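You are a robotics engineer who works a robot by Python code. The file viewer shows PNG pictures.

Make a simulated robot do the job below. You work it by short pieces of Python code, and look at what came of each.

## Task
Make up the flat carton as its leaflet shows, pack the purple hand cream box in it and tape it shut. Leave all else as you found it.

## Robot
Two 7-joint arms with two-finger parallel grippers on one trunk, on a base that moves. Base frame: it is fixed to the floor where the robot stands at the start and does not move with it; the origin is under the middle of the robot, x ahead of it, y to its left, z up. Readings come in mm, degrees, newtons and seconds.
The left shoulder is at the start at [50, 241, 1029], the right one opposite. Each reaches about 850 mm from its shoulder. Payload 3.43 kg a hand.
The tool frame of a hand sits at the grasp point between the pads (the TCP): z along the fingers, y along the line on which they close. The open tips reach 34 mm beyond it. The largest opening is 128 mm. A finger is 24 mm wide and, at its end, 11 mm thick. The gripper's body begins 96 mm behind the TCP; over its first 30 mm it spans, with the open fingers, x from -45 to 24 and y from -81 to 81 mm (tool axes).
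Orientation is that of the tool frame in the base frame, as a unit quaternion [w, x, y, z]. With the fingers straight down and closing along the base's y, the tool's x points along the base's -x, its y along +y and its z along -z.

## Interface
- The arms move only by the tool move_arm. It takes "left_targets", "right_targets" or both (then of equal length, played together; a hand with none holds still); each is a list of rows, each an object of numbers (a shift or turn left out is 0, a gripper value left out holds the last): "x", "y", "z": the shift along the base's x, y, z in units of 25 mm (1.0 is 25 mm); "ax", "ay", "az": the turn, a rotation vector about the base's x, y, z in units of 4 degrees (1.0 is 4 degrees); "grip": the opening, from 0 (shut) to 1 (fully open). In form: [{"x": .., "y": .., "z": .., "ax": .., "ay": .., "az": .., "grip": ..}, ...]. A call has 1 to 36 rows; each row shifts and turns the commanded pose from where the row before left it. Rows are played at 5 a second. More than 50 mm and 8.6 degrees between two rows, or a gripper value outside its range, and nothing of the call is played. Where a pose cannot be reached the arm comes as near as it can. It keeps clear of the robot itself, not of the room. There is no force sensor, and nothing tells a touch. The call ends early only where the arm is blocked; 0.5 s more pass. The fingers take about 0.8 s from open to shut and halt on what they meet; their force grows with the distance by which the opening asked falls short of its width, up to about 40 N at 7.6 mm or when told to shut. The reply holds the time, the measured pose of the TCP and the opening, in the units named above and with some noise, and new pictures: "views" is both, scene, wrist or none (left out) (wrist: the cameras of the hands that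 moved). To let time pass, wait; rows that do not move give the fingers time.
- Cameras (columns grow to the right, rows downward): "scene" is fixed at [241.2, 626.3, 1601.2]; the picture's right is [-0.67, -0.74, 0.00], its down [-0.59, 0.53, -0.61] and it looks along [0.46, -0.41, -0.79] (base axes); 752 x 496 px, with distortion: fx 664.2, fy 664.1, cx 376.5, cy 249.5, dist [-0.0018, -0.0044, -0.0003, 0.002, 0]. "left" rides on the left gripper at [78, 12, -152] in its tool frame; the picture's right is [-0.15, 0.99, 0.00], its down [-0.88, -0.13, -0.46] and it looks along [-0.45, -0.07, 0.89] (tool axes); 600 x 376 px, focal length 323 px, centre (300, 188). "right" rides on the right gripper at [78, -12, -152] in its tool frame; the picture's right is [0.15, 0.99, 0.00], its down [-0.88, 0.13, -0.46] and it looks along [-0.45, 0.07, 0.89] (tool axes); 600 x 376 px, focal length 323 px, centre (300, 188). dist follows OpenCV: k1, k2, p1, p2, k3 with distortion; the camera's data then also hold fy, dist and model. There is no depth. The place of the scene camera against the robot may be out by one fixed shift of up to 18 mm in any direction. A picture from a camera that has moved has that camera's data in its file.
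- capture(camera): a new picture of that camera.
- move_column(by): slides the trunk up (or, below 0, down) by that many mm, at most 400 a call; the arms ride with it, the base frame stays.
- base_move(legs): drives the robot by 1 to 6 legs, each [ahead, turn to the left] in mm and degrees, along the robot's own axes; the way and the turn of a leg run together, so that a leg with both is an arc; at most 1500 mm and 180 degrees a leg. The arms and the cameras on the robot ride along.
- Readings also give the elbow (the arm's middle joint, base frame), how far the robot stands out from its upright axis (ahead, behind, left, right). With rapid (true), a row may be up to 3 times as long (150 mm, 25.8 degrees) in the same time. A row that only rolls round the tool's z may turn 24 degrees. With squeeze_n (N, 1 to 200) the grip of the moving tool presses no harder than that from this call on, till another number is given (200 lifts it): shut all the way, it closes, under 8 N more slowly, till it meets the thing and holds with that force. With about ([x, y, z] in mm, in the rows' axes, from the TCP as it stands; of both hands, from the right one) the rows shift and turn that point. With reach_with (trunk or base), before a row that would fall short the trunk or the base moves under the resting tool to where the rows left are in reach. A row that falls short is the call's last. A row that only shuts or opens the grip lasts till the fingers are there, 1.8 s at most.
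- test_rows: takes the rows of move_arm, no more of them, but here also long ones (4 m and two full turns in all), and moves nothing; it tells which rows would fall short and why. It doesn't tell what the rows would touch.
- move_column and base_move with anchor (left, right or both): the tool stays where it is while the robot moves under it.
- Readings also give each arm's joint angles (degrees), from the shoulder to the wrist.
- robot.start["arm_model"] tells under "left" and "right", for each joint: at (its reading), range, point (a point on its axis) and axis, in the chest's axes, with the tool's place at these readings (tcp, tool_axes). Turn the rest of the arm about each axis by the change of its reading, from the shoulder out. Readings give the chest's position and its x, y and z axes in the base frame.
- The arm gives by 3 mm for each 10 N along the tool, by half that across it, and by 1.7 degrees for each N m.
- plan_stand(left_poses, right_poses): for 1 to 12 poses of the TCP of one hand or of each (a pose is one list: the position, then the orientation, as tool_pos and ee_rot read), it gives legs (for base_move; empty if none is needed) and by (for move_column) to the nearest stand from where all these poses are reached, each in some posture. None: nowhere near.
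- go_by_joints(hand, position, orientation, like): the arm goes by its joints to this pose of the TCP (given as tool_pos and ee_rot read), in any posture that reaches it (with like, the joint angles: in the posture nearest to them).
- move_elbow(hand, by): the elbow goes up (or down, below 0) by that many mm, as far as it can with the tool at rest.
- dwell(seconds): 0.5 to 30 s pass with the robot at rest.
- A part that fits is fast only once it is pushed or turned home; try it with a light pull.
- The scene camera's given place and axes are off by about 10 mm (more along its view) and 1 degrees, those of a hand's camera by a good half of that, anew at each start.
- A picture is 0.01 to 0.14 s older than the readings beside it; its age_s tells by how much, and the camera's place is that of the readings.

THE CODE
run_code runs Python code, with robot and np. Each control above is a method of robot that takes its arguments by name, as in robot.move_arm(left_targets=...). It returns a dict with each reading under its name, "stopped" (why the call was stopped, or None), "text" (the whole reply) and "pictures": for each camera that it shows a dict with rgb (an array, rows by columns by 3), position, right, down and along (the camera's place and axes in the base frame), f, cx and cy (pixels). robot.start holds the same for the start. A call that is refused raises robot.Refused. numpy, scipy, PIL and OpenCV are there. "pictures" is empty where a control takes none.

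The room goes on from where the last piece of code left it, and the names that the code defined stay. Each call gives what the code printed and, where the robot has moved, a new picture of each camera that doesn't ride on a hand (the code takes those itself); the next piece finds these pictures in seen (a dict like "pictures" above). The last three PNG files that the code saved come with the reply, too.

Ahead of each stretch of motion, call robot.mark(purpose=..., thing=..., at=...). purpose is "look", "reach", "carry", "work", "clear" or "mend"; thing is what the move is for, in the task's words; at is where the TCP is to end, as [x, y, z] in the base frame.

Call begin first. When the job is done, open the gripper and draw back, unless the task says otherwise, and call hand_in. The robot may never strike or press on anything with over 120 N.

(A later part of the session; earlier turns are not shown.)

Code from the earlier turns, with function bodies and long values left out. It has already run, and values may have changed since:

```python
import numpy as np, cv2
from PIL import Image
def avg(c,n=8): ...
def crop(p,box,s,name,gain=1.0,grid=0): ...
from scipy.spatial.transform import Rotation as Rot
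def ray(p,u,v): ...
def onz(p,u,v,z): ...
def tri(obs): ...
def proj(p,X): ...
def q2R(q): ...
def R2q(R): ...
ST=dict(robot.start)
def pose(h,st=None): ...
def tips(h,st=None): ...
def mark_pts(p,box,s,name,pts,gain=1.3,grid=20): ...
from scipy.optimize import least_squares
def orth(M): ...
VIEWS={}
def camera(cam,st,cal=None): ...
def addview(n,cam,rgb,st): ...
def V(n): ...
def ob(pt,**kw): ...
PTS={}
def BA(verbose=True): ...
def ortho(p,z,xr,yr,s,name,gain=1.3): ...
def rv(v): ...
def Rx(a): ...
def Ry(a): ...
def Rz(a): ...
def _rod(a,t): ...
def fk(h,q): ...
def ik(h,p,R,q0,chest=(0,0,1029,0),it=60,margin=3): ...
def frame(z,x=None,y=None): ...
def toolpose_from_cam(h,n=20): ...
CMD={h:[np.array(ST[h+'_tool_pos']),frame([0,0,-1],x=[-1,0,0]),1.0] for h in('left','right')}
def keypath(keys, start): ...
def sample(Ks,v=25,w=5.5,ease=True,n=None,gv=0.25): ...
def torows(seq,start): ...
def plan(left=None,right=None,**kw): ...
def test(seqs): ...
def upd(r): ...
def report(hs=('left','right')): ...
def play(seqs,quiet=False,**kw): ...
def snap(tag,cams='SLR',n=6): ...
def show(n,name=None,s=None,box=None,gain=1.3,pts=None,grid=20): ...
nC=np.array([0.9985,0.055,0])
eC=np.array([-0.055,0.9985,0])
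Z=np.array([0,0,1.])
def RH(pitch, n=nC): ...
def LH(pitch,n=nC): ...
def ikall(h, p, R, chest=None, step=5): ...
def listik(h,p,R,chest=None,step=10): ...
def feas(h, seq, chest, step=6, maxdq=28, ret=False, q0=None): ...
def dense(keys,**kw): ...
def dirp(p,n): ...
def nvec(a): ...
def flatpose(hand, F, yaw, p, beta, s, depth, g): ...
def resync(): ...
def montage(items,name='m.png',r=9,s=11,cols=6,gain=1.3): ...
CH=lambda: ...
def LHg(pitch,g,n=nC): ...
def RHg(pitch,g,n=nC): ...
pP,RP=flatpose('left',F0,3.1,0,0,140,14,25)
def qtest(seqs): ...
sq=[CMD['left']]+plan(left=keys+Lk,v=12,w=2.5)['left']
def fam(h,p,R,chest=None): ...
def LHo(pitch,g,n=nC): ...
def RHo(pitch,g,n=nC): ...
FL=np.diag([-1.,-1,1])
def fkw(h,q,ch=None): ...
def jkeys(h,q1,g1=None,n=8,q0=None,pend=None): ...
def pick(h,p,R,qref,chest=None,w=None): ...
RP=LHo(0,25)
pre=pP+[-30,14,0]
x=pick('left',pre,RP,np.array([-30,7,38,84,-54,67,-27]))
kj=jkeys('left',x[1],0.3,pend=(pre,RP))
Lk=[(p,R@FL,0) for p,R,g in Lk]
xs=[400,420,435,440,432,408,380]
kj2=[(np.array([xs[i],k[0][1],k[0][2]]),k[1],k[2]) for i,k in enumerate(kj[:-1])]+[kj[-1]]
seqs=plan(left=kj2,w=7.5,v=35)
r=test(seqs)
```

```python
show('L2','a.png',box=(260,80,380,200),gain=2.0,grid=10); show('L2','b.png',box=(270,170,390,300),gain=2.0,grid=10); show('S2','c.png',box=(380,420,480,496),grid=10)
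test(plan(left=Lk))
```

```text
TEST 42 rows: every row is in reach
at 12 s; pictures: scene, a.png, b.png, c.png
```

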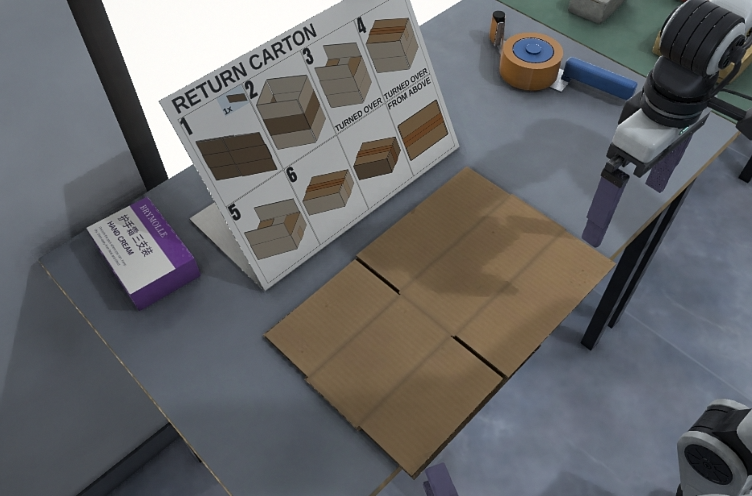

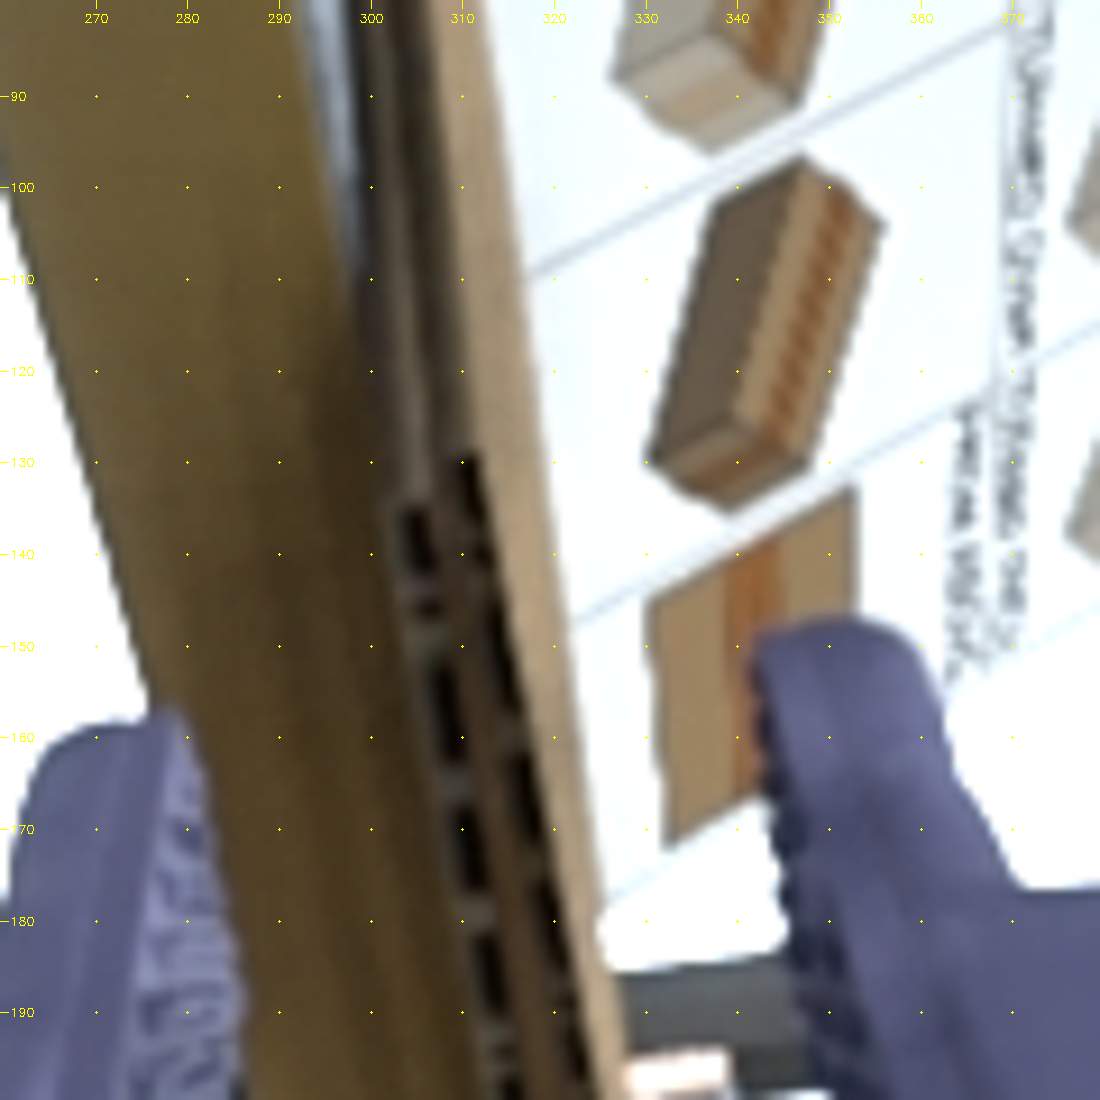

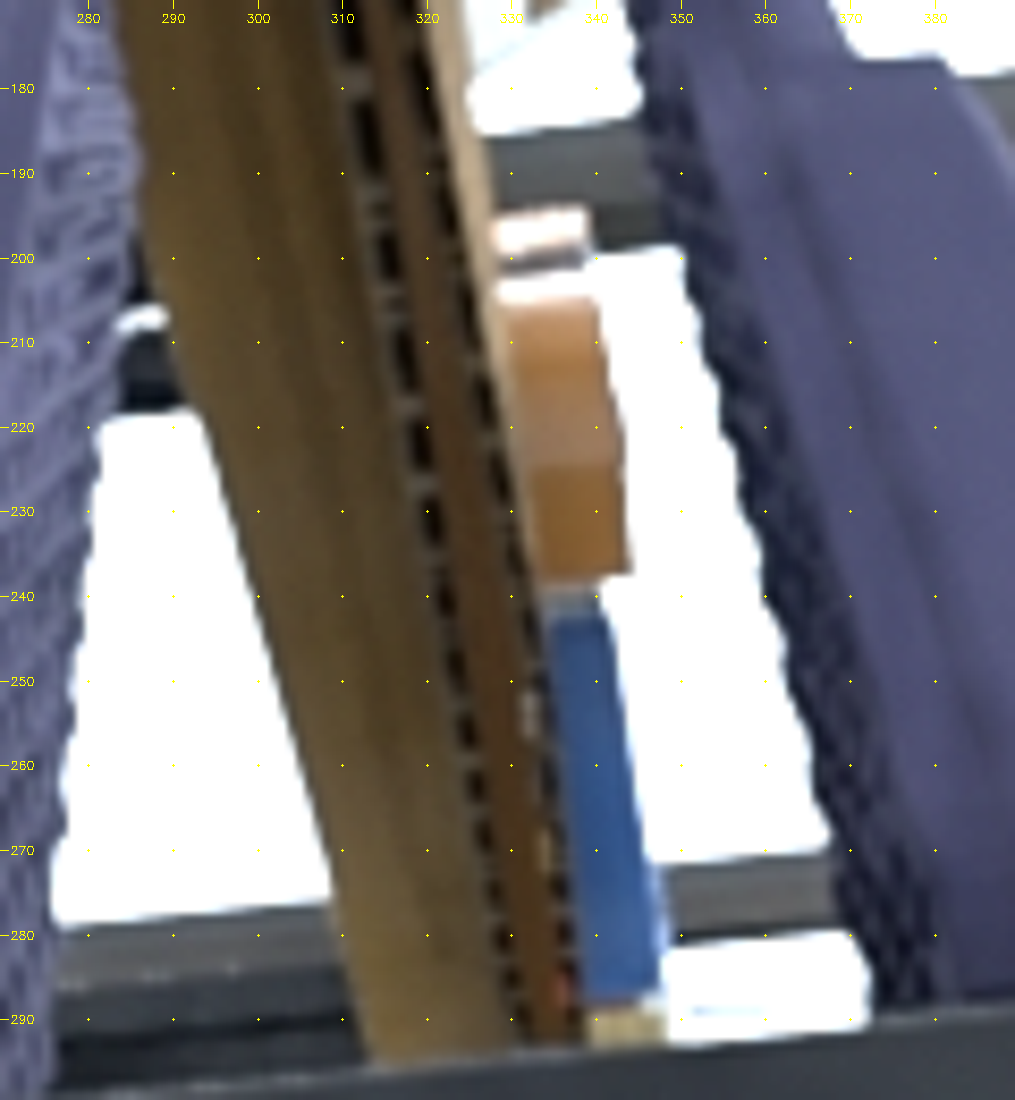

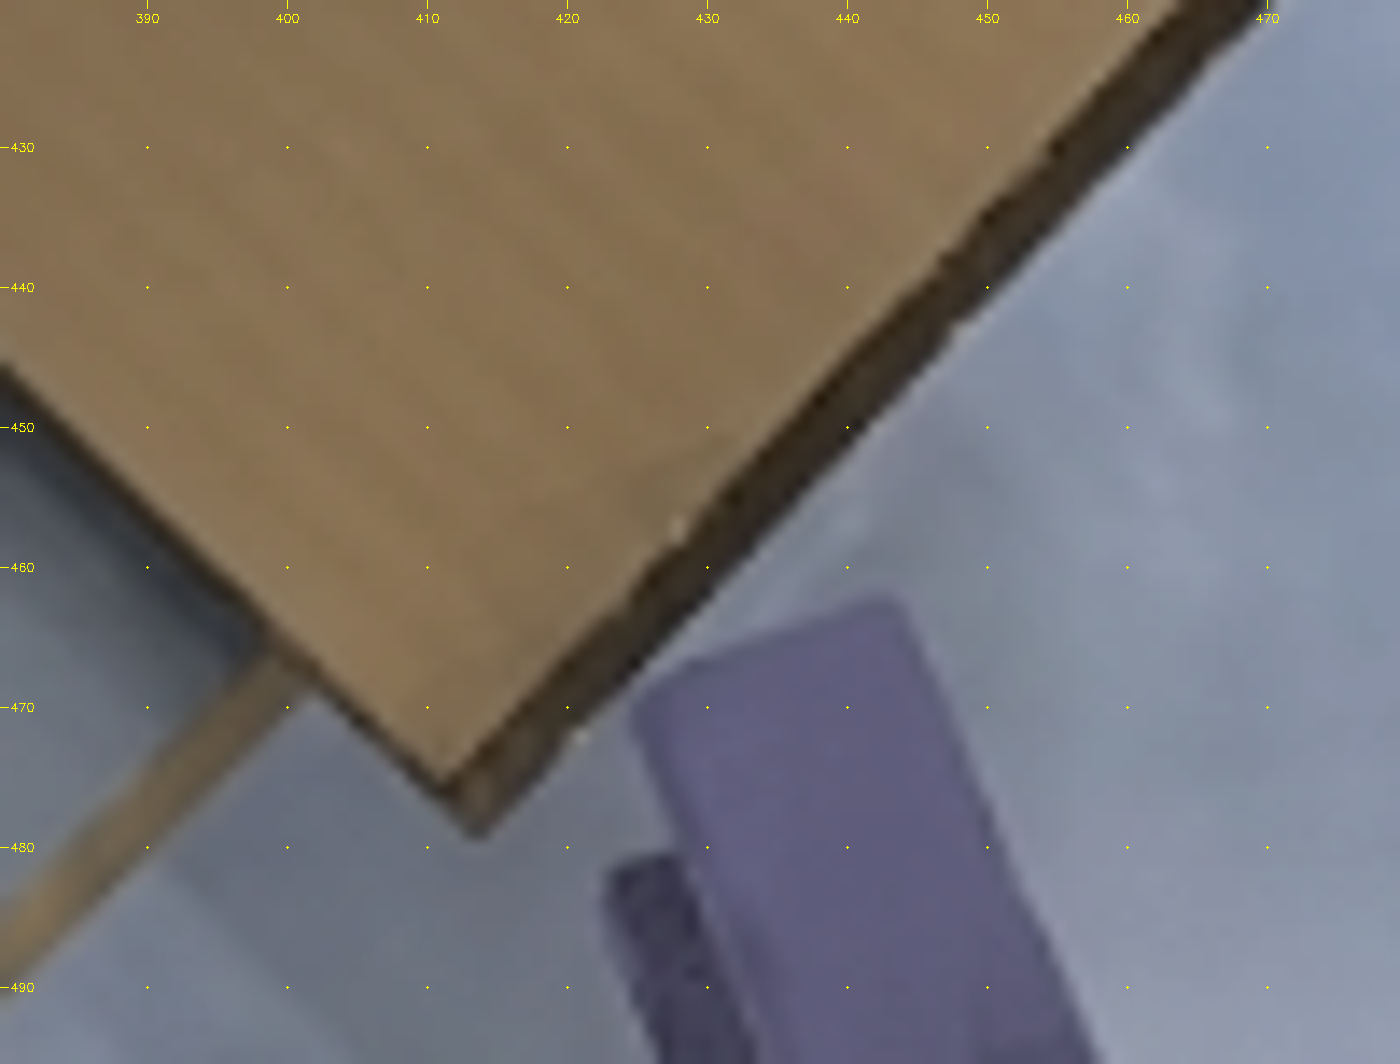

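```python
ob('A',L2=(311.6,128.7)); ob(('tip','left',1,-1),L2=(278.3,156.8),S2=(422.7,481.5,1)); ob(('tip','left',-1,-1),L2=(286,189)); ob(('tip','left',1,1),L2=(341.3,149))
ob('Ab',L2=(301.2,134),L1=(379.4,135.8),S0=(413.5,479.3),L0=(381,201.8))
BA()
ZT=PTS['Ab'][2]
print(onz(V('S0'),398,467,ZT),onz(V('L0'),390,215.3,ZT),onz(V('L1'),390,152.6,ZT),onz(V('L2'),293,90,ZT),onz(V('R0'),260,194.5,ZT),onz(V('R1'),270,117,ZT))
print(VIEWS['L2']['st']['left_tool_pos'],CMD['left'][0])
```

```text
res S0 leg1b [-0.4  1.8]
cost 28.76359566010225 [np.float64(11.356269843528054), np.float64(34.45484688761704)]
scene [  6.8 -17.6 -22.5  -0.6  -0.8   0.4] [4.6 4.5 5.1 0.4 0.3 0.2]
left [ 6.8 -6.6 -2.  -0.4 -0.1 -0.2] [0.8 0.5 1.1 0.2 0.1 0.1]
right [ 2.9  5.7  4.9  0.2 -0.2  0.2] [0.8 0.6 1.1 0.2 0.2 0.1]
A [426.1 410.8 787.7] [0.7 0.6 0.5]
Ab [422.2 411.  781. ] [0.7 0.6 0.5]
B [450.1 -20.8 789.5] [0.7 0.6 1.4]
fbox1 [250.4 708.4   0.2] [4.2 3.6 1.5]
fbox2 [249.2 707.6 132.5] [ 3.7  5.8 10.5]
fbox3 [598.2 905.4 133.1] [ 7.1 10.2 15.2]
fl1 [513.5 421.4 787.8] [1.4 0.8 2.2]
fl2 [613.9 427.9 782.1] [2.1 1.  2.8]
fr1 [540.8 -19.9 788.3] [1.  0.7 1.4]
fr2 [643.5 -14.5 788.9] [1.7 1.  2.2]
leg1a [ 522.7 -368.5   -0.1] [3.6 3.1 1.5]
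leg1b [ 553.1 -365.7    0.1] [3.8 3.4 1.5]
leg2a [ 524.7 -464.9    0. ] [3.8 3.6 1.5]
leg3a [ 755.  -498.9    0.1] [4.4 4.  1.5]
leg4a [486.8 520.5  -0.2] [3.8 2.7 1.5]
sfi [622.1 248.  794. ] [2.5 1.5 3.4]
snL [434.4 232.7 789.6] [0.8 0.6 1. ]
sni [525.  240.2 789.8] [0.9 0.7 1.1]
tile1 [ 715.9 -528.8   -0.2] [4.4 4.  1.5]
tile2 [680.6 268.6  -0. ] [4.3 3.  1.5]
[445.4 415.  781. ] [444.3 422.5 781. ] [445.2 422.5 781. ] [417.2 444.9 781. ] [461.1 -26.3 781. ] [465.2 -25.9 781. ]
[np.float64(379.20760484927456), np.float64(402.89856728673107), np.float64(784.8523853461369)] [379.8 402.8 783. ]
at 12 s; pictures: none, as the robot has not moved
```

```python
ZT=781
pP=np.array([408,390.7,783.0])
play(plan(left=[(pP,RP,0.22)],v=12),quiet=True)
play(plan(left=[(None,None,0.0)],gv=1))
snap('3'); show('L3',box=(200,60,450,300),gain=1.8)
```

```text
left pos [410.2 390.1 785.2] err [ 2.2 -0.6  2.2] rot err [-0.1  0.1 -0.1] gap 6.8 q [4.1, 71.1, -86.4, 84.4, 69.1, 78.0, -99.5] elb [151.7, 527.7, 1079.0]
t 14.0 chest [89.4, -0.2, 1198.0] base [90.5, -0.1, -0.1]
at 14 s; pictures: scene, L3.png
```

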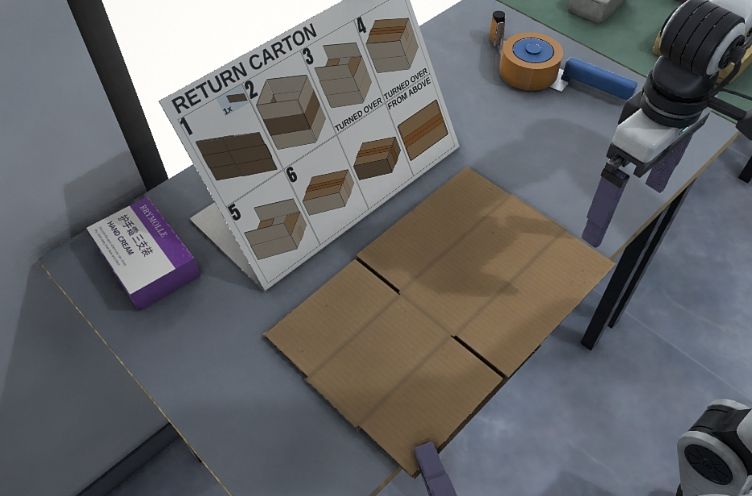

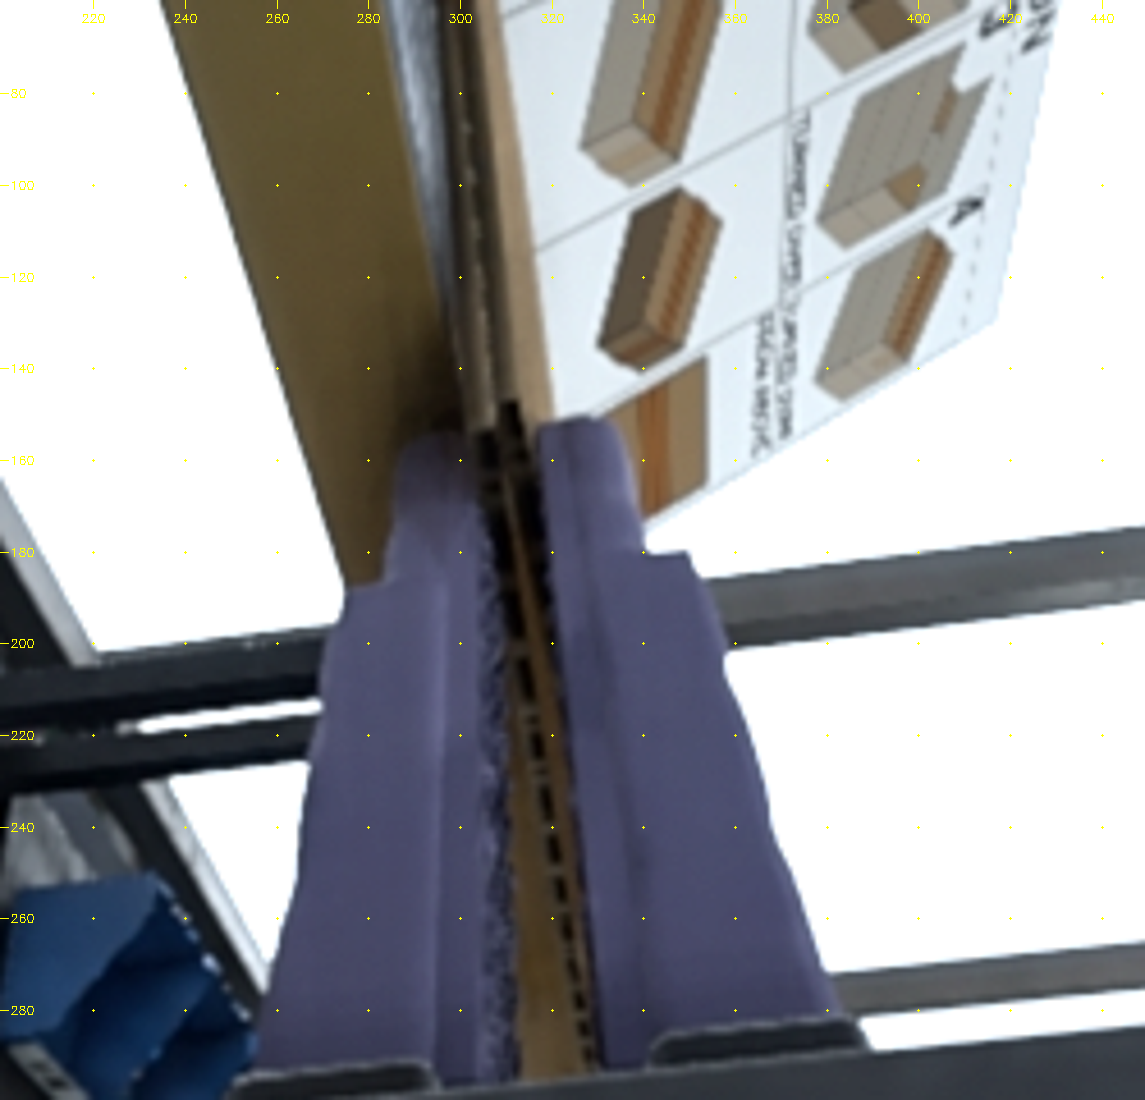

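```python
def flatpose(hand,F,yaw,p,beta,s,depth,g,outer=False):
    n=nvec(yaw); e=np.cross(Z,n)
    hinge=np.array(F,float)+e*s-dirp(p,n)*192
    tip=hinge-dirp(p+beta,n)*(90-depth)
    R=(LHg if hand=='left' else RHg)(p+beta,g,n)
    if outer: R=R@FL
    return tip-R[:,2]*34,R
YAW=np.degrees(np.arctan2(nC[1],nC[0]))
F0=np.array([713.3,250.5,783.])
tipL=CMD['left'][0]+CMD['left'][1][:,2]*34; sL=(tipL-F0)@eC; dL=282+(tipL-F0)@nC; print(YAW,sL,dL)
st=[(F0+[0,0,0],YAW,3,14),(F0+[0,-5,0],YAW,10,26),(F0+[-4,-35,-0.5],YAW,24,31),(F0+[-8,-90,-1],2.0,40,32)]
kl=[(*flatpose('left',*a,sL,dL,25,True),0) for a in st]
seqs=plan(left=kl,v=14,w=3.5); r=test(seqs)
if 'every row' in r['text']:
    robot.mark(purpose='work',thing='flat carton',at=list(kl[-1][0]))
    play(seqs); snap('4'); show('L4'); show('R4'); show('S4',box=(250,50,700,450))
```

```text
3.1528158038129153 142.4119833242402 15.683834603468313
TEST 25 rows: every row is in reach
left pos [ 521.9  313.1 1009.9] err [1.5 2.2 4.5] rot err [ 0.4 -1.9  0.7] gap 10.8 q [-19.1, 145.9, -15.1, 118.1, 12.6, 26.3, 48.0] elb [246.5, 418.6, 1432.0]
t 19.4 chest [88.9, -0.8, 1197.9] base [90.5, -0.1, -0.1]
at 19 s; pictures: scene, L4.png, R4.png, S4.png
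```

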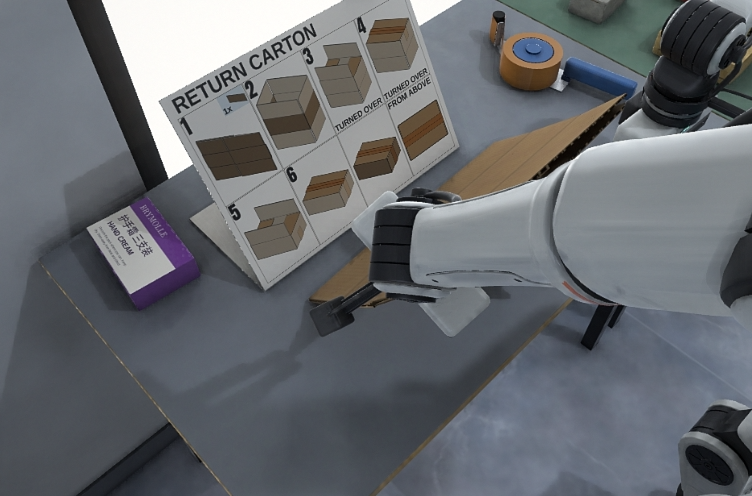

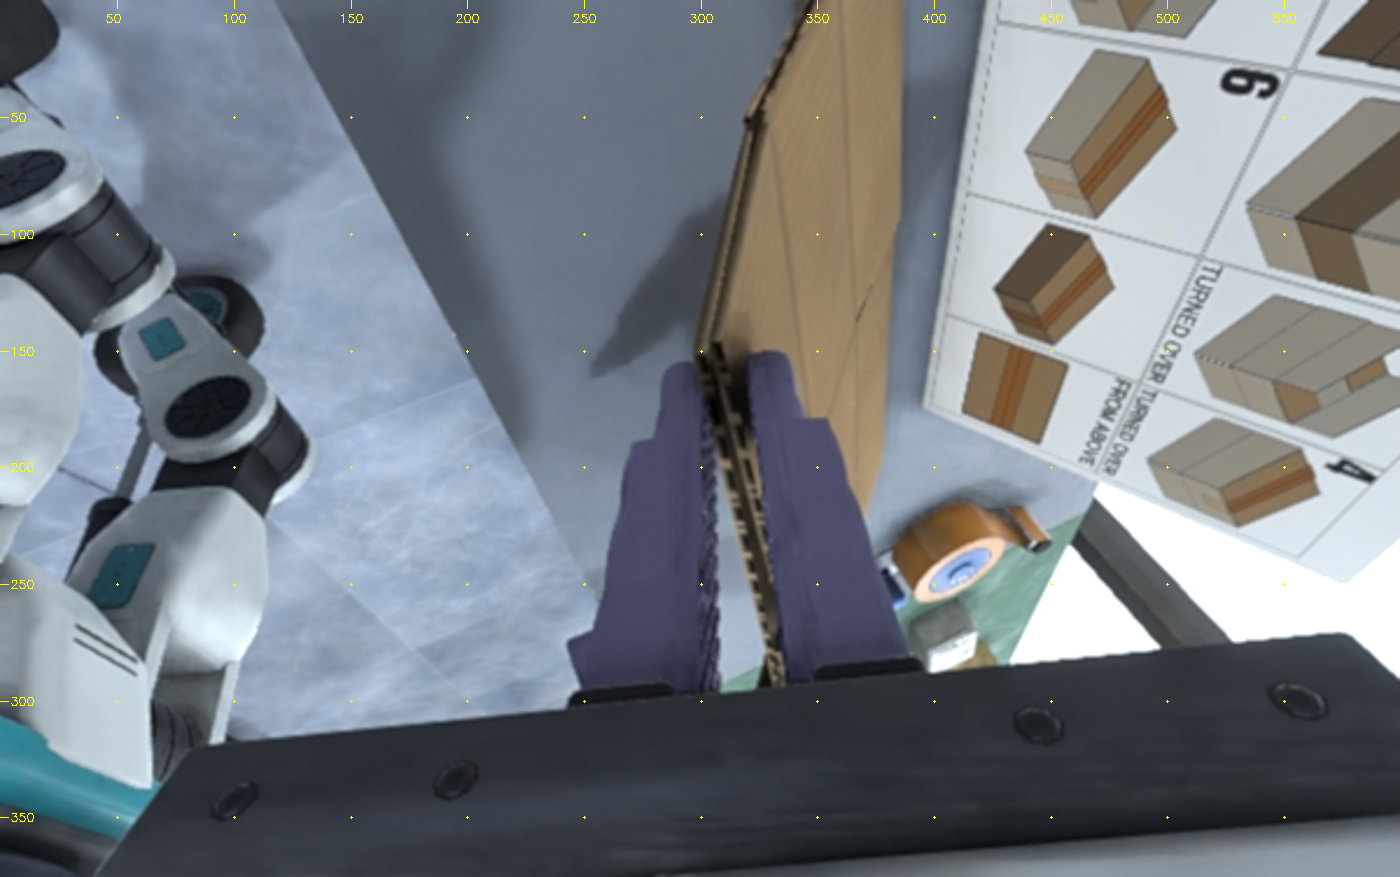

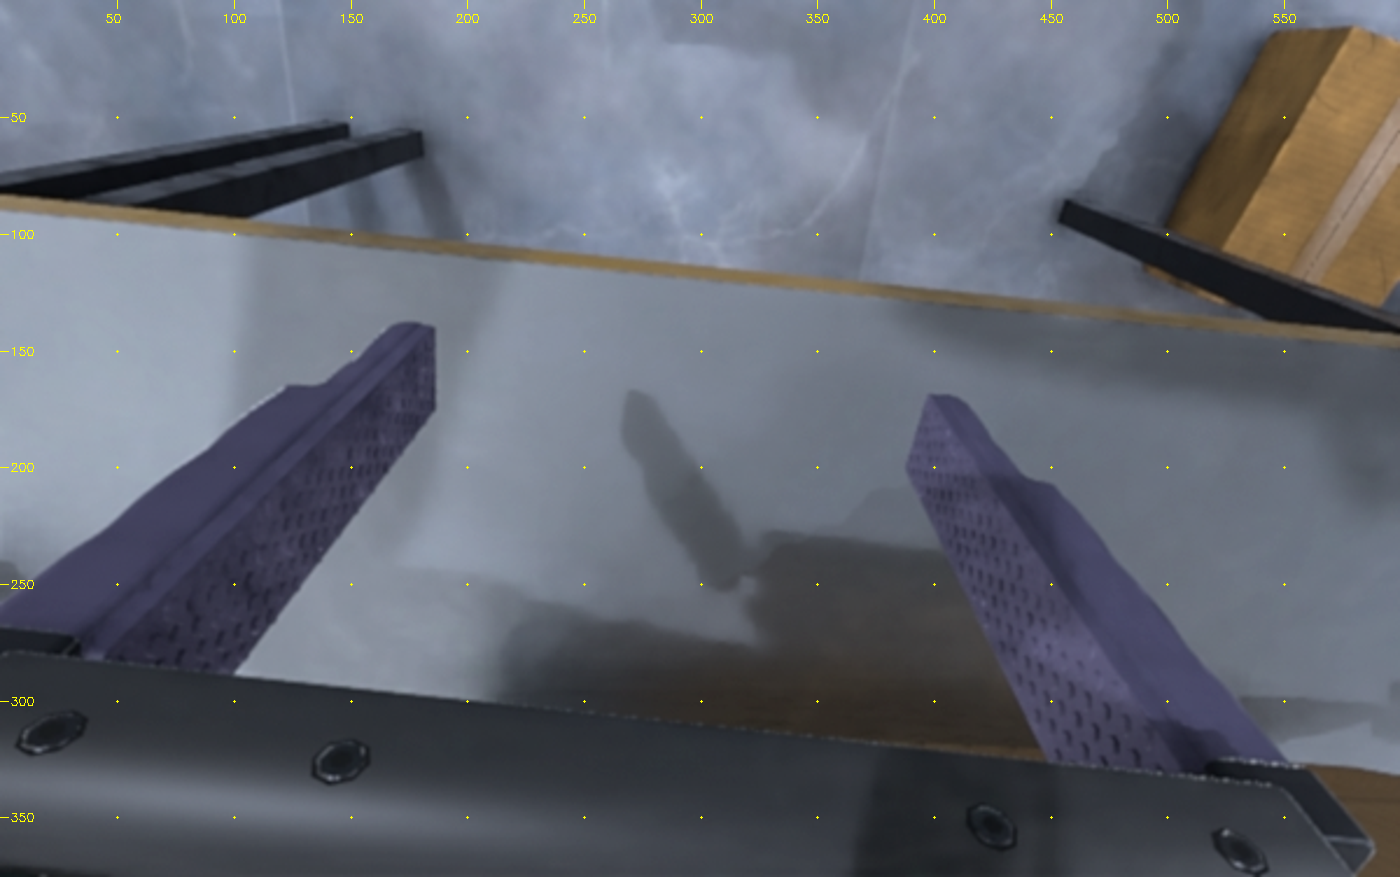

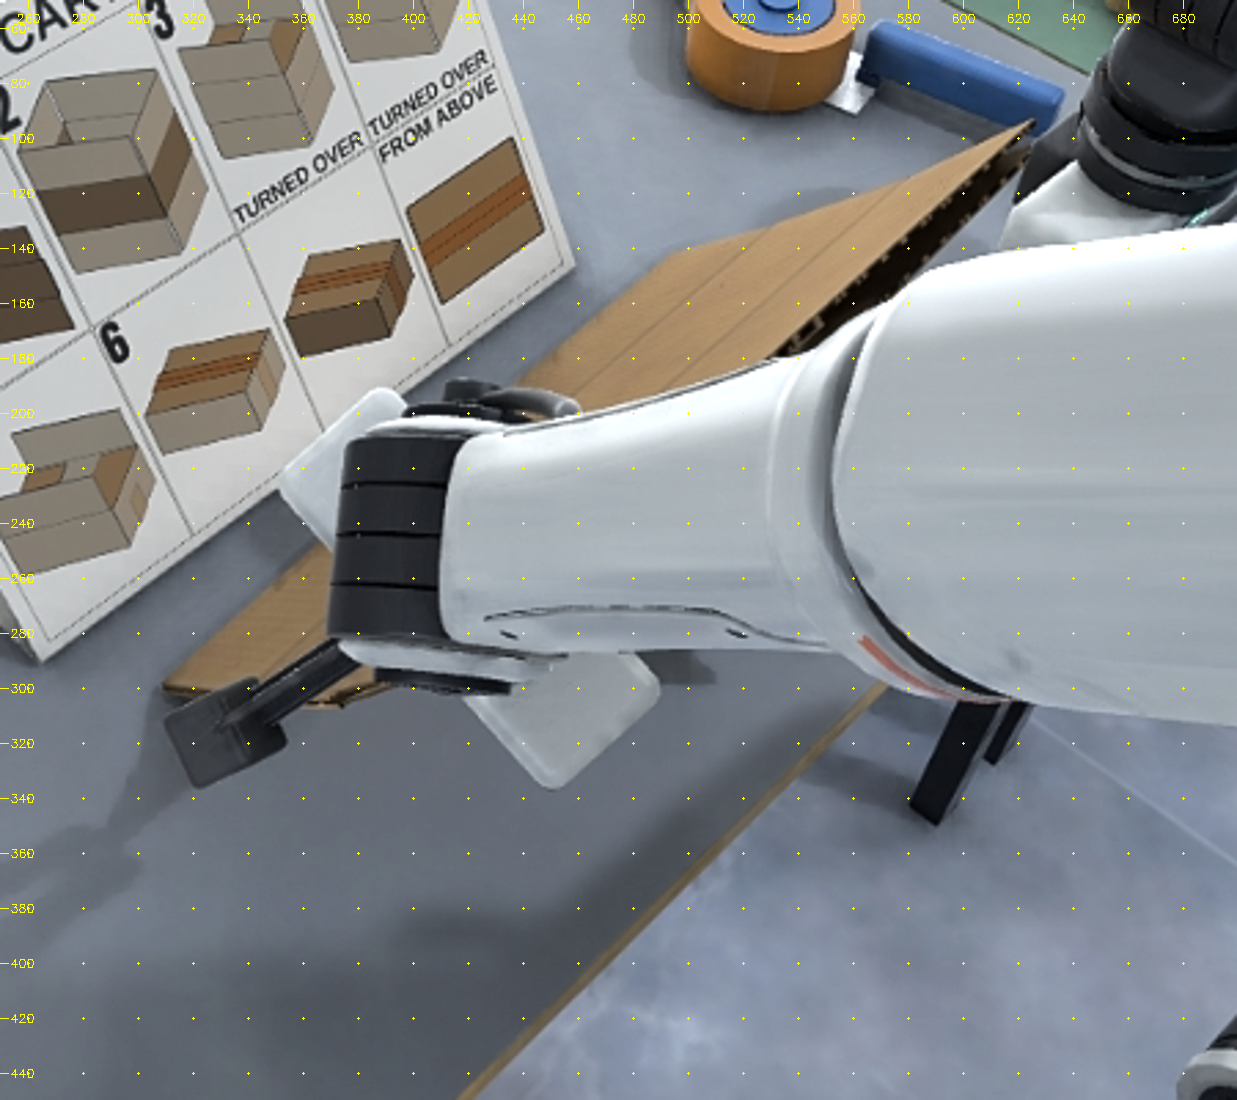

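```python
show('S4','a.png',box=(520,80,640,190),gain=2,grid=10); show('L4','b.png',box=(280,0,420,300),gain=1.8,grid=10); show('S4','c.png',box=(290,230,410,340),gain=2,grid=10)
print(ST['left_joint angles'],ST['right_tool_pos'])
```

```text
[-19.1, 145.9, -15.1, 118.1, 12.6, 26.3, 48.0] [461.4, -1.0, 943.5]
at 19 s; pictures: a.png, b.png, c.png
```

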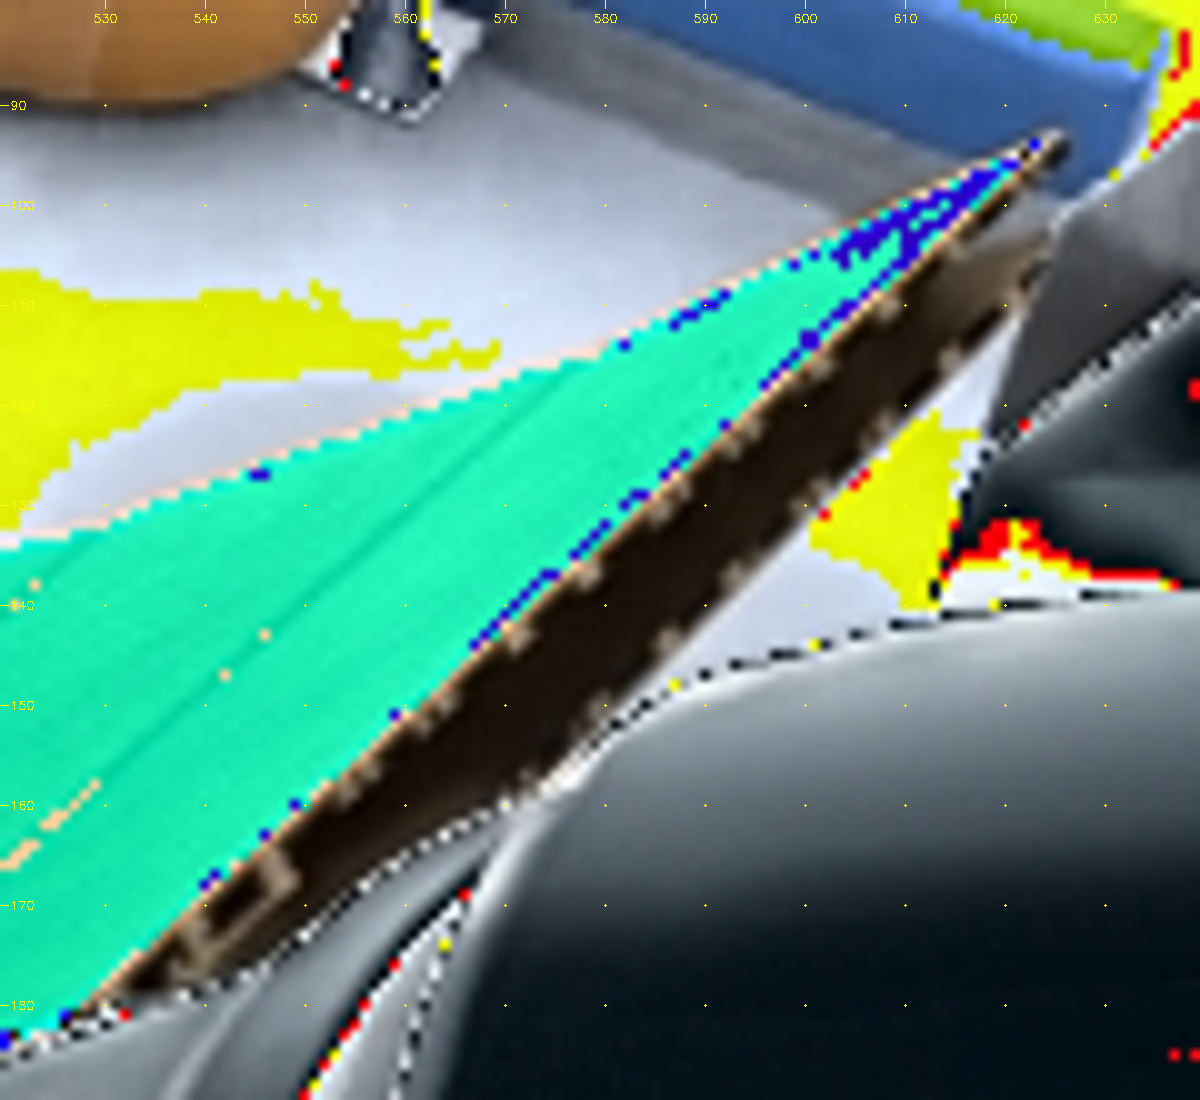

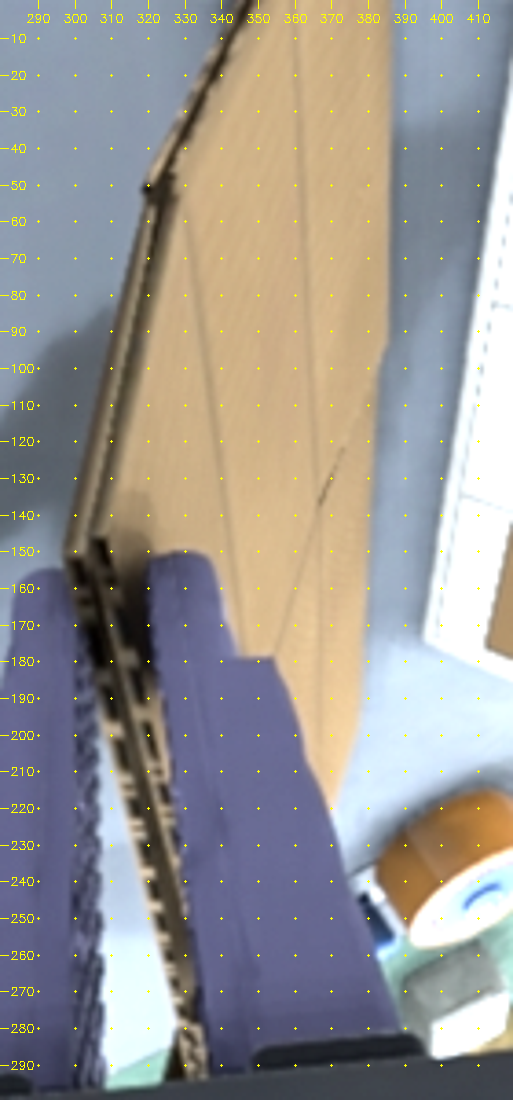

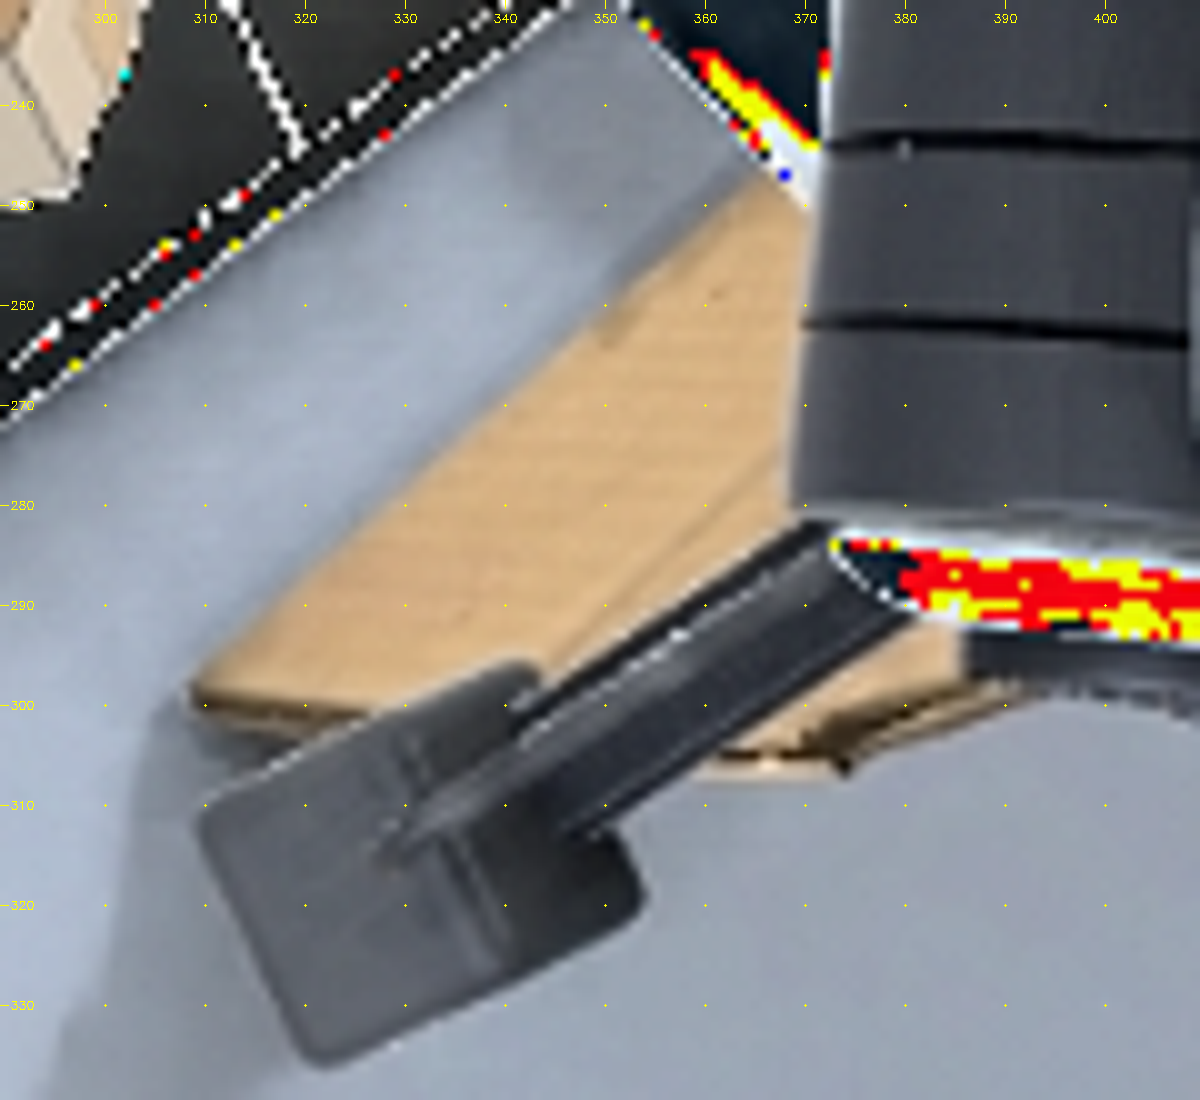

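```python
_crop=crop
def crop(p,box,s,name,gain=1.0,grid=0): return _crop(p,box,s,name,float(gain),grid)
DIM=dict(L=260.,W=182.,HL=103.,HS=97.,FLg=90.5,FS=90.,t=3.,sl=2.8)
def carton(m,D=None):
    # m: x,y,z,rx,ry,rz (frame at the far wall's left end, mid height), th, flap angles (inward +) uF,uL,uN,uR,dF,dL,dN,dR
    D=D or DIM; R=Rz(m['rz'])@Ry(m['ry'])@Rx(m['rx']); o=np.array([m['x'],m['y'],m['z']]); th=np.radians(m['th'])
    H1=np.zeros(3); H0=np.array([0,-D['L'],0.]); K=D['W']*np.array([-np.sin(th),np.cos(th),0]); K0=K+H0
    out={}
    for w,(a,b) in dict(F=(H0,H1),L=(H1,K),N=(K,K0),R=(K0,H0)).items():
        t=(b-a)/np.linalg.norm(b-a); nn=np.cross(t,Z); H=D['HL'] if w in'FN' else D['HS']; fl=D['FLg'] if w in'FN' else D['FS']
        for ud,sg in(('u',1),('d',-1)):
            an=np.radians(m.get(ud+w,0)); dr=sg*Z*np.cos(an)-nn*np.sin(an); fn=nn*np.cos(an)+sg*Z*np.sin(an)
            for i,(P_,k) in enumerate(((a,1),(b,-1))):
                h=P_+sg*Z*H/2
                for io,off in(('i',0),('o',D['t'])):
                    out[f'{w}{ud}h{i}{io}']=o+R@(h+nn*off)
                    out[f'{w}{ud}e{i}{io}']=o+R@(h+k*t*D['sl']+nn*D['t']/2+dr*fl+fn*(off-D['t']/2))
                    out[f'{w}{ud}r{i}{io}']=o+R@(h+k*t*D['sl']+nn*D['t']/2+fn*(off-D['t']/2))
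    return out
def carton_lines(m):
    c=carton(m); Ls=[]
    for w in'FLNR':
        Ls.append(([c[w+k] for k in('uh0o','uh1o','dh1o','dh0o','uh0o')],(0,255,0)))
        for ud in'ud': Ls.append(([c[w+ud+k] for k in('r0o','e0o','e1o','r1o')],(255,0,0) if w in'FN' else (0,200,255)))
    return Ls
def overlay(n,lines,name=None,box=None,s=None,gain=1.4):
    p=V(n); H,W=p['rgb'].shape[:2]; box=box or (0,0,W,H); s=s or min(1400/(box[2]-box[0]),1100/(box[3]-box[1])); name=name or n+'.png'
    crop(p,box,s,name,gain,20 if s>2.5 else 50); a=np.array(Image.open(name))
    for pts,col in lines:
        pts=np.array(pts,float); Pn=np.concatenate([np.linspace(pts[i],pts[i+1],12) for i in range(len(pts)-1)])
        ok=(Pn-p['position'])@p['along']>30
        if ok.sum()<2: continue
        uv=(proj(p,Pn[ok])+.5-box[:2])*s; uv=np.clip(uv,-20000,20000)
        cv2.polylines(a,[np.round(uv*4).astype(np.int32)],False,col,1,cv2.LINE_AA,2)
    Image.fromarray(a).save(name)
def fitc(m,free,obs,ground=(),prior=None,verbose=True,dimfree=()):
    m=dict(m); prior=prior or {}; D=dict(DIM); m0=dict(m)
    cams={n:V(n) for n in {o[0] for o in obs}}
    def f(x):
        m.update(zip(free,x)); D.update(zip(dimfree,x[len(free):])); c=carton(m,D); r=[]
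        for o in obs:
            n,k,u,v=o[:4]
            if isinstance(k,tuple):
                a,b=proj(cams[n],[c[k[0]],0.7*c[k[0]]+0.3*c[k[1]]]); d=(b-a)/np.linalg.norm(b-a); r+=[(u-a[0])*d[1]-(v-a[1])*d[0],0]
            else: r+=list(proj(cams[n],c[k])[0]-[u,v])
        r+=[(c[k][2]-ZT)/1.0 for k in ground]+[(m[k]-m0[k])/prior.get(k,100) for k in free]
        return np.array(r)
    s=least_squares(f,[m[k] for k in free]+[D[k] for k in dimfree],loss='soft_l1',f_scale=1.5); r=f(s.x)
    if verbose:
        print({k:round(float(v),1) for k,v in m.items()},{k:round(float(D[k]),1) for k in dimfree})
        print([(o[0],o[1],np.round(r[2*i:2*i+2],1).tolist()) for i,o in enumerate(obs) if np.abs(r[2*i:2*i+2]).max()>1.2],np.round(r[2*len(obs):2*len(obs)+len(ground)],1))
    return m
M=dict(x=610,y=160,z=880,rx=0,ry=-45,rz=2,th=1,uF=-10,uL=-10,uN=10,uR=0,dF=0,dL=0,dN=0,dR=0)
obs=[('S4','Fue0o',624.5,92.3),('S4','Fuh0o',579,114.5),('S4','Fdh0o',529,132),('S4','Fde0o',494,141),('S4','Lde1o',308.5,298),('S4','Rue1i',625,103.5),('S4','Nue1i',547,164.5),('S4','Luh1o',371,304),('L4','Luh1o',326,50),('L4','Lue1o',308,146),('L4','Fdh1o',367,135),('L4','Fde1o',385.5,93),('L4','Fde0o',377,197),('S4',('Rue1i','Rue0i'),578,151),('S4',('Fue0o','Fue1o'),530,177.5)]
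M=fitc(M,['x','y','z','rx','ry','rz','th','uF','uL','uN','uR','dF','dL'],obs,ground=['Nde0o'],prior=dict(uR=3,th=1.5))
overlay('S4',carton_lines(M),'a.png',box=(280,60,660,340)); overlay('L4',carton_lines(M),'b.png',box=(230,0,450,300))
c=carton(M)
for k in('Fue0i','Fue1i','Fuh0i','Rue0i','Rue1i','Nue1o','Nde0o','Nde1o','Rde1o','Fde0o'): print(k,c[k])
```

```text
{'x': 625.1, 'y': 159.8, 'z': 880.5, 'rx': 0.7, 'ry': -46.1, 'rz': 4.3, 'th': 0.7, 'uF': -11.9, 'uL': -13.3, 'uN': 13.8, 'uR': 3.4, 'dF': 0.9, 'dL': 1.9, 'dN': 0.0, 'dR': 0.0} {}
[('S4', 'Fuh0o', [1.6, 2.0]), ('S4', 'Fdh0o', [1.3, -2.3]), ('S4', 'Fde0o', [-2.0, 0.2]), ('S4', 'Rue1i', [3.7, -0.7]), ('L4', 'Luh1o', [0.2, -2.2]), ('L4', 'Fdh1o', [1.2, 0.3]), ('L4', 'Fde0o', [2.1, -3.5])] [-1.3]
Fue0i [ 558.8 -104.8  989.2]
Fue1i [537.6 148.7 991.3]
Fuh0i [ 609.8 -102.7  914.1]
Rue0i [534.8  70.4 978. ]
Rue1i [ 551.1 -105.3  978.1]
Nue1o [542.4  76.5 988.5]
Nde0o [708.3 347.4 779.7]
Nde1o [729.5  93.9 777.5]
Rde1o [743.8 -87.6 780.1]
Fde0o [749.4 -87.1 781. ]
at 19 s; pictures: a.png, b.png
```

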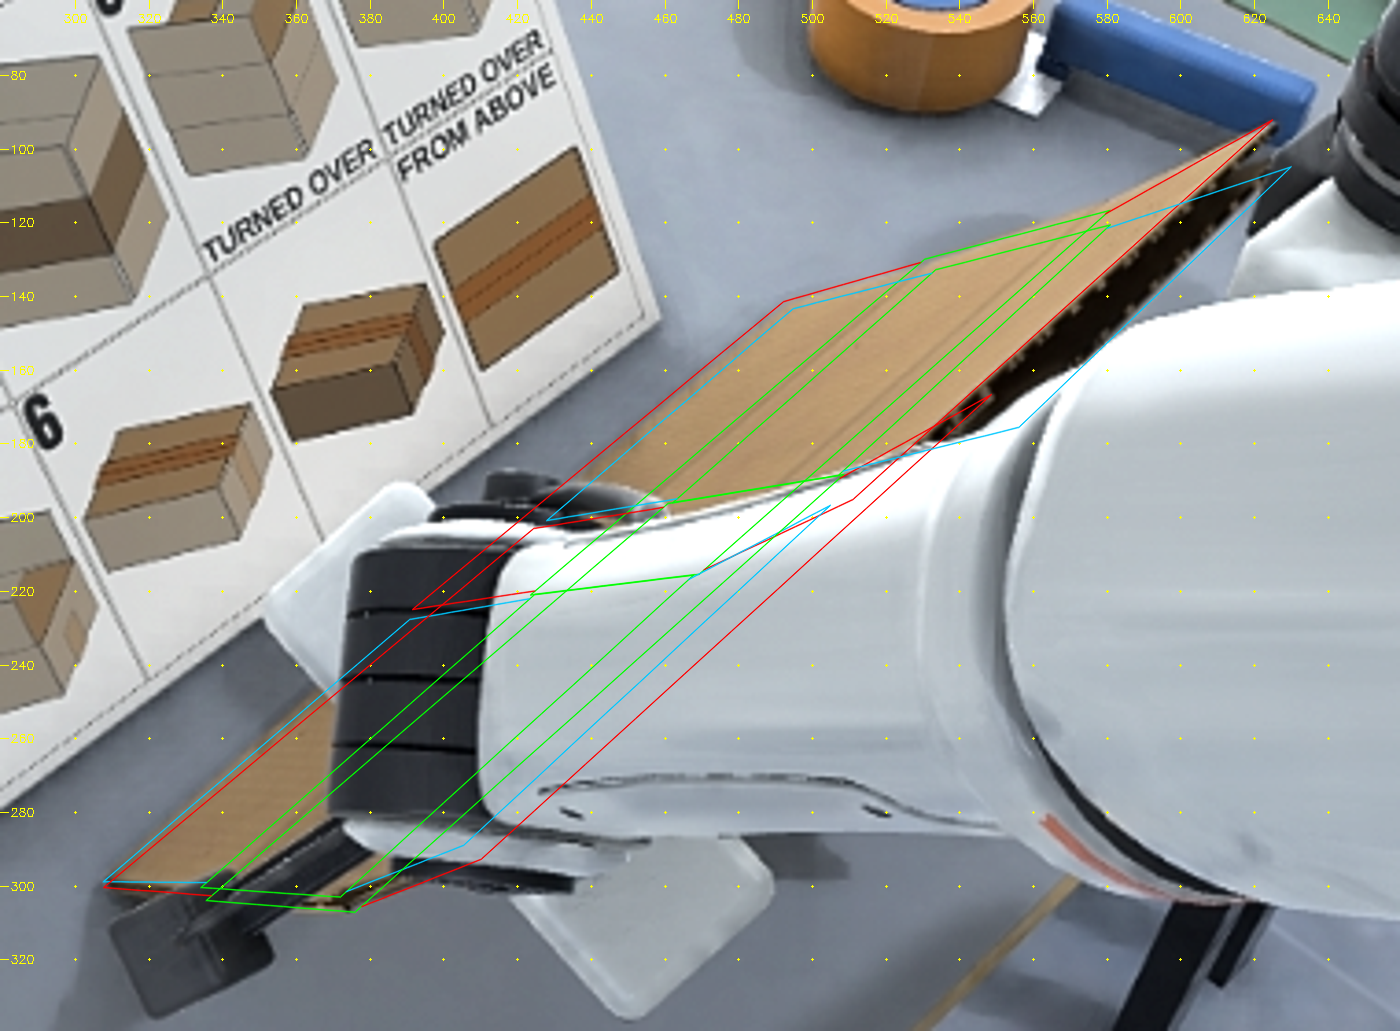

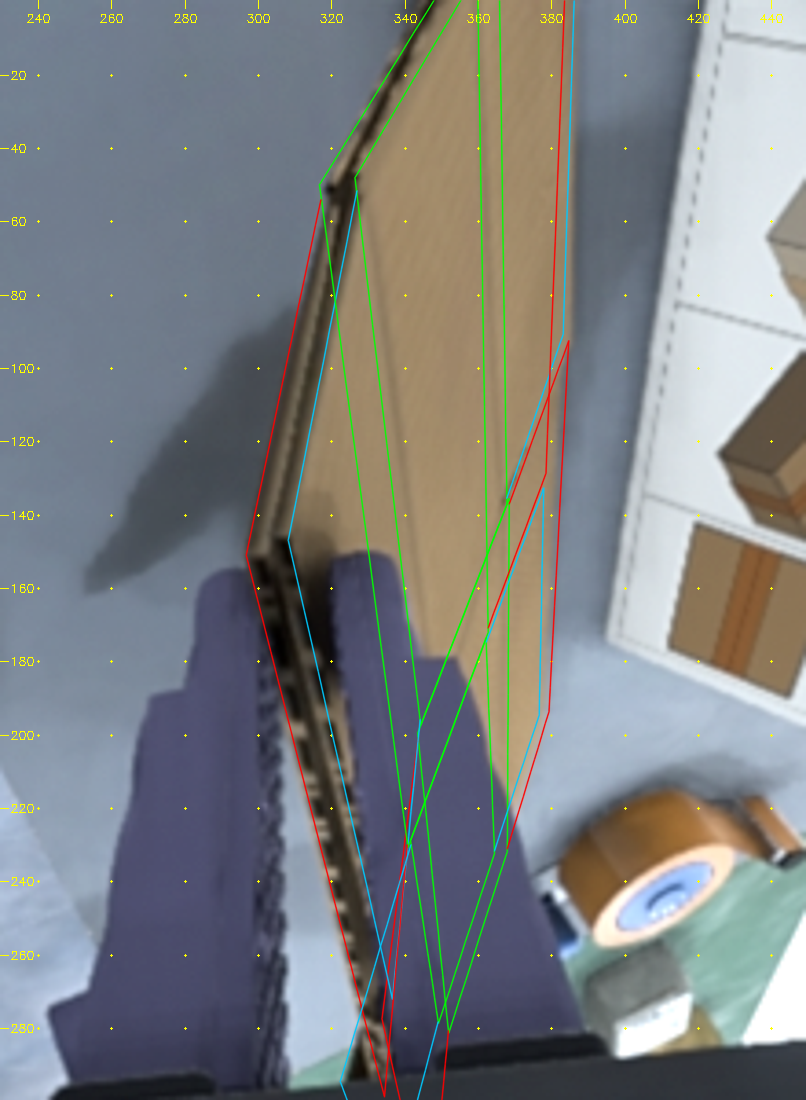

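```python
def unit(v): v=np.array(v,float); return v/np.linalg.norm(v)
def flapframe(c,k):
    # edge ends (inner face), direction edge->hinge, outward normal, direction along the edge (0->1)
    e0,e1=c[k+'e0i'],c[k+'e1i']; d=unit(c[k+'r0i']-e0); nn=unit(c[k+'e0o']-e0); return e0,e1,d,nn,unit(e1-e0)
e0,e1,dF,nF,aF=flapframe(carton(M),'Fu'); print(dF,nF,aF)
def gripF(s,depth,off,g=15):
    g=np.radians(g); R=frame(dF*np.cos(g)+aF*np.sin(g),x=aF); tip=e0+aF*s+dF*depth+nF*off
    return tip-R[:,2]*34,R
p1,R1=gripF(135,-22,4.5); print(p1)
kr=[(np.array([455,-5,1010.]),Rot.from_matrix(R1@CMD['right'][1].T).__pow__(0.45).as_matrix()@CMD['right'][1],0.3),(p1-dF*15,R1,0.1),(p1,R1,0.1)]
seqs=plan(right=kr); r=test(seqs)
if 'every row' in r['text']:
    robot.mark(purpose='reach',thing='flat carton',at=list(gripF(135,20,4.5)[0]))
    play(seqs); snap('5'); overlay('R5',carton_lines(M),'a.png'); show('R5','b.png',box=(200,60,400,300),gain=1.8)
```

```text
[ 0.6  0.1 -0.8] [0.8 0.1 0.6] [-0.1  1.   0. ]
[ 521.3   18.3 1038.2]
TEST 19 rows: every row is in reach
right pos [ 520.    18.6 1038.6] err [-1.3  0.3  0.4] rot err [ 0.2  0.1 -0.4] gap 12.8 q [77.5, 22.2, -72.8, 124.2, -127.2, 91.1, -4.6] elb [426.7, -340.5, 1143.3]
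t 24.3 chest [88.9, -1.0, 1197.9] base [90.5, -0.1, -0.1]
at 24 s; pictures: scene, a.png, b.png
```

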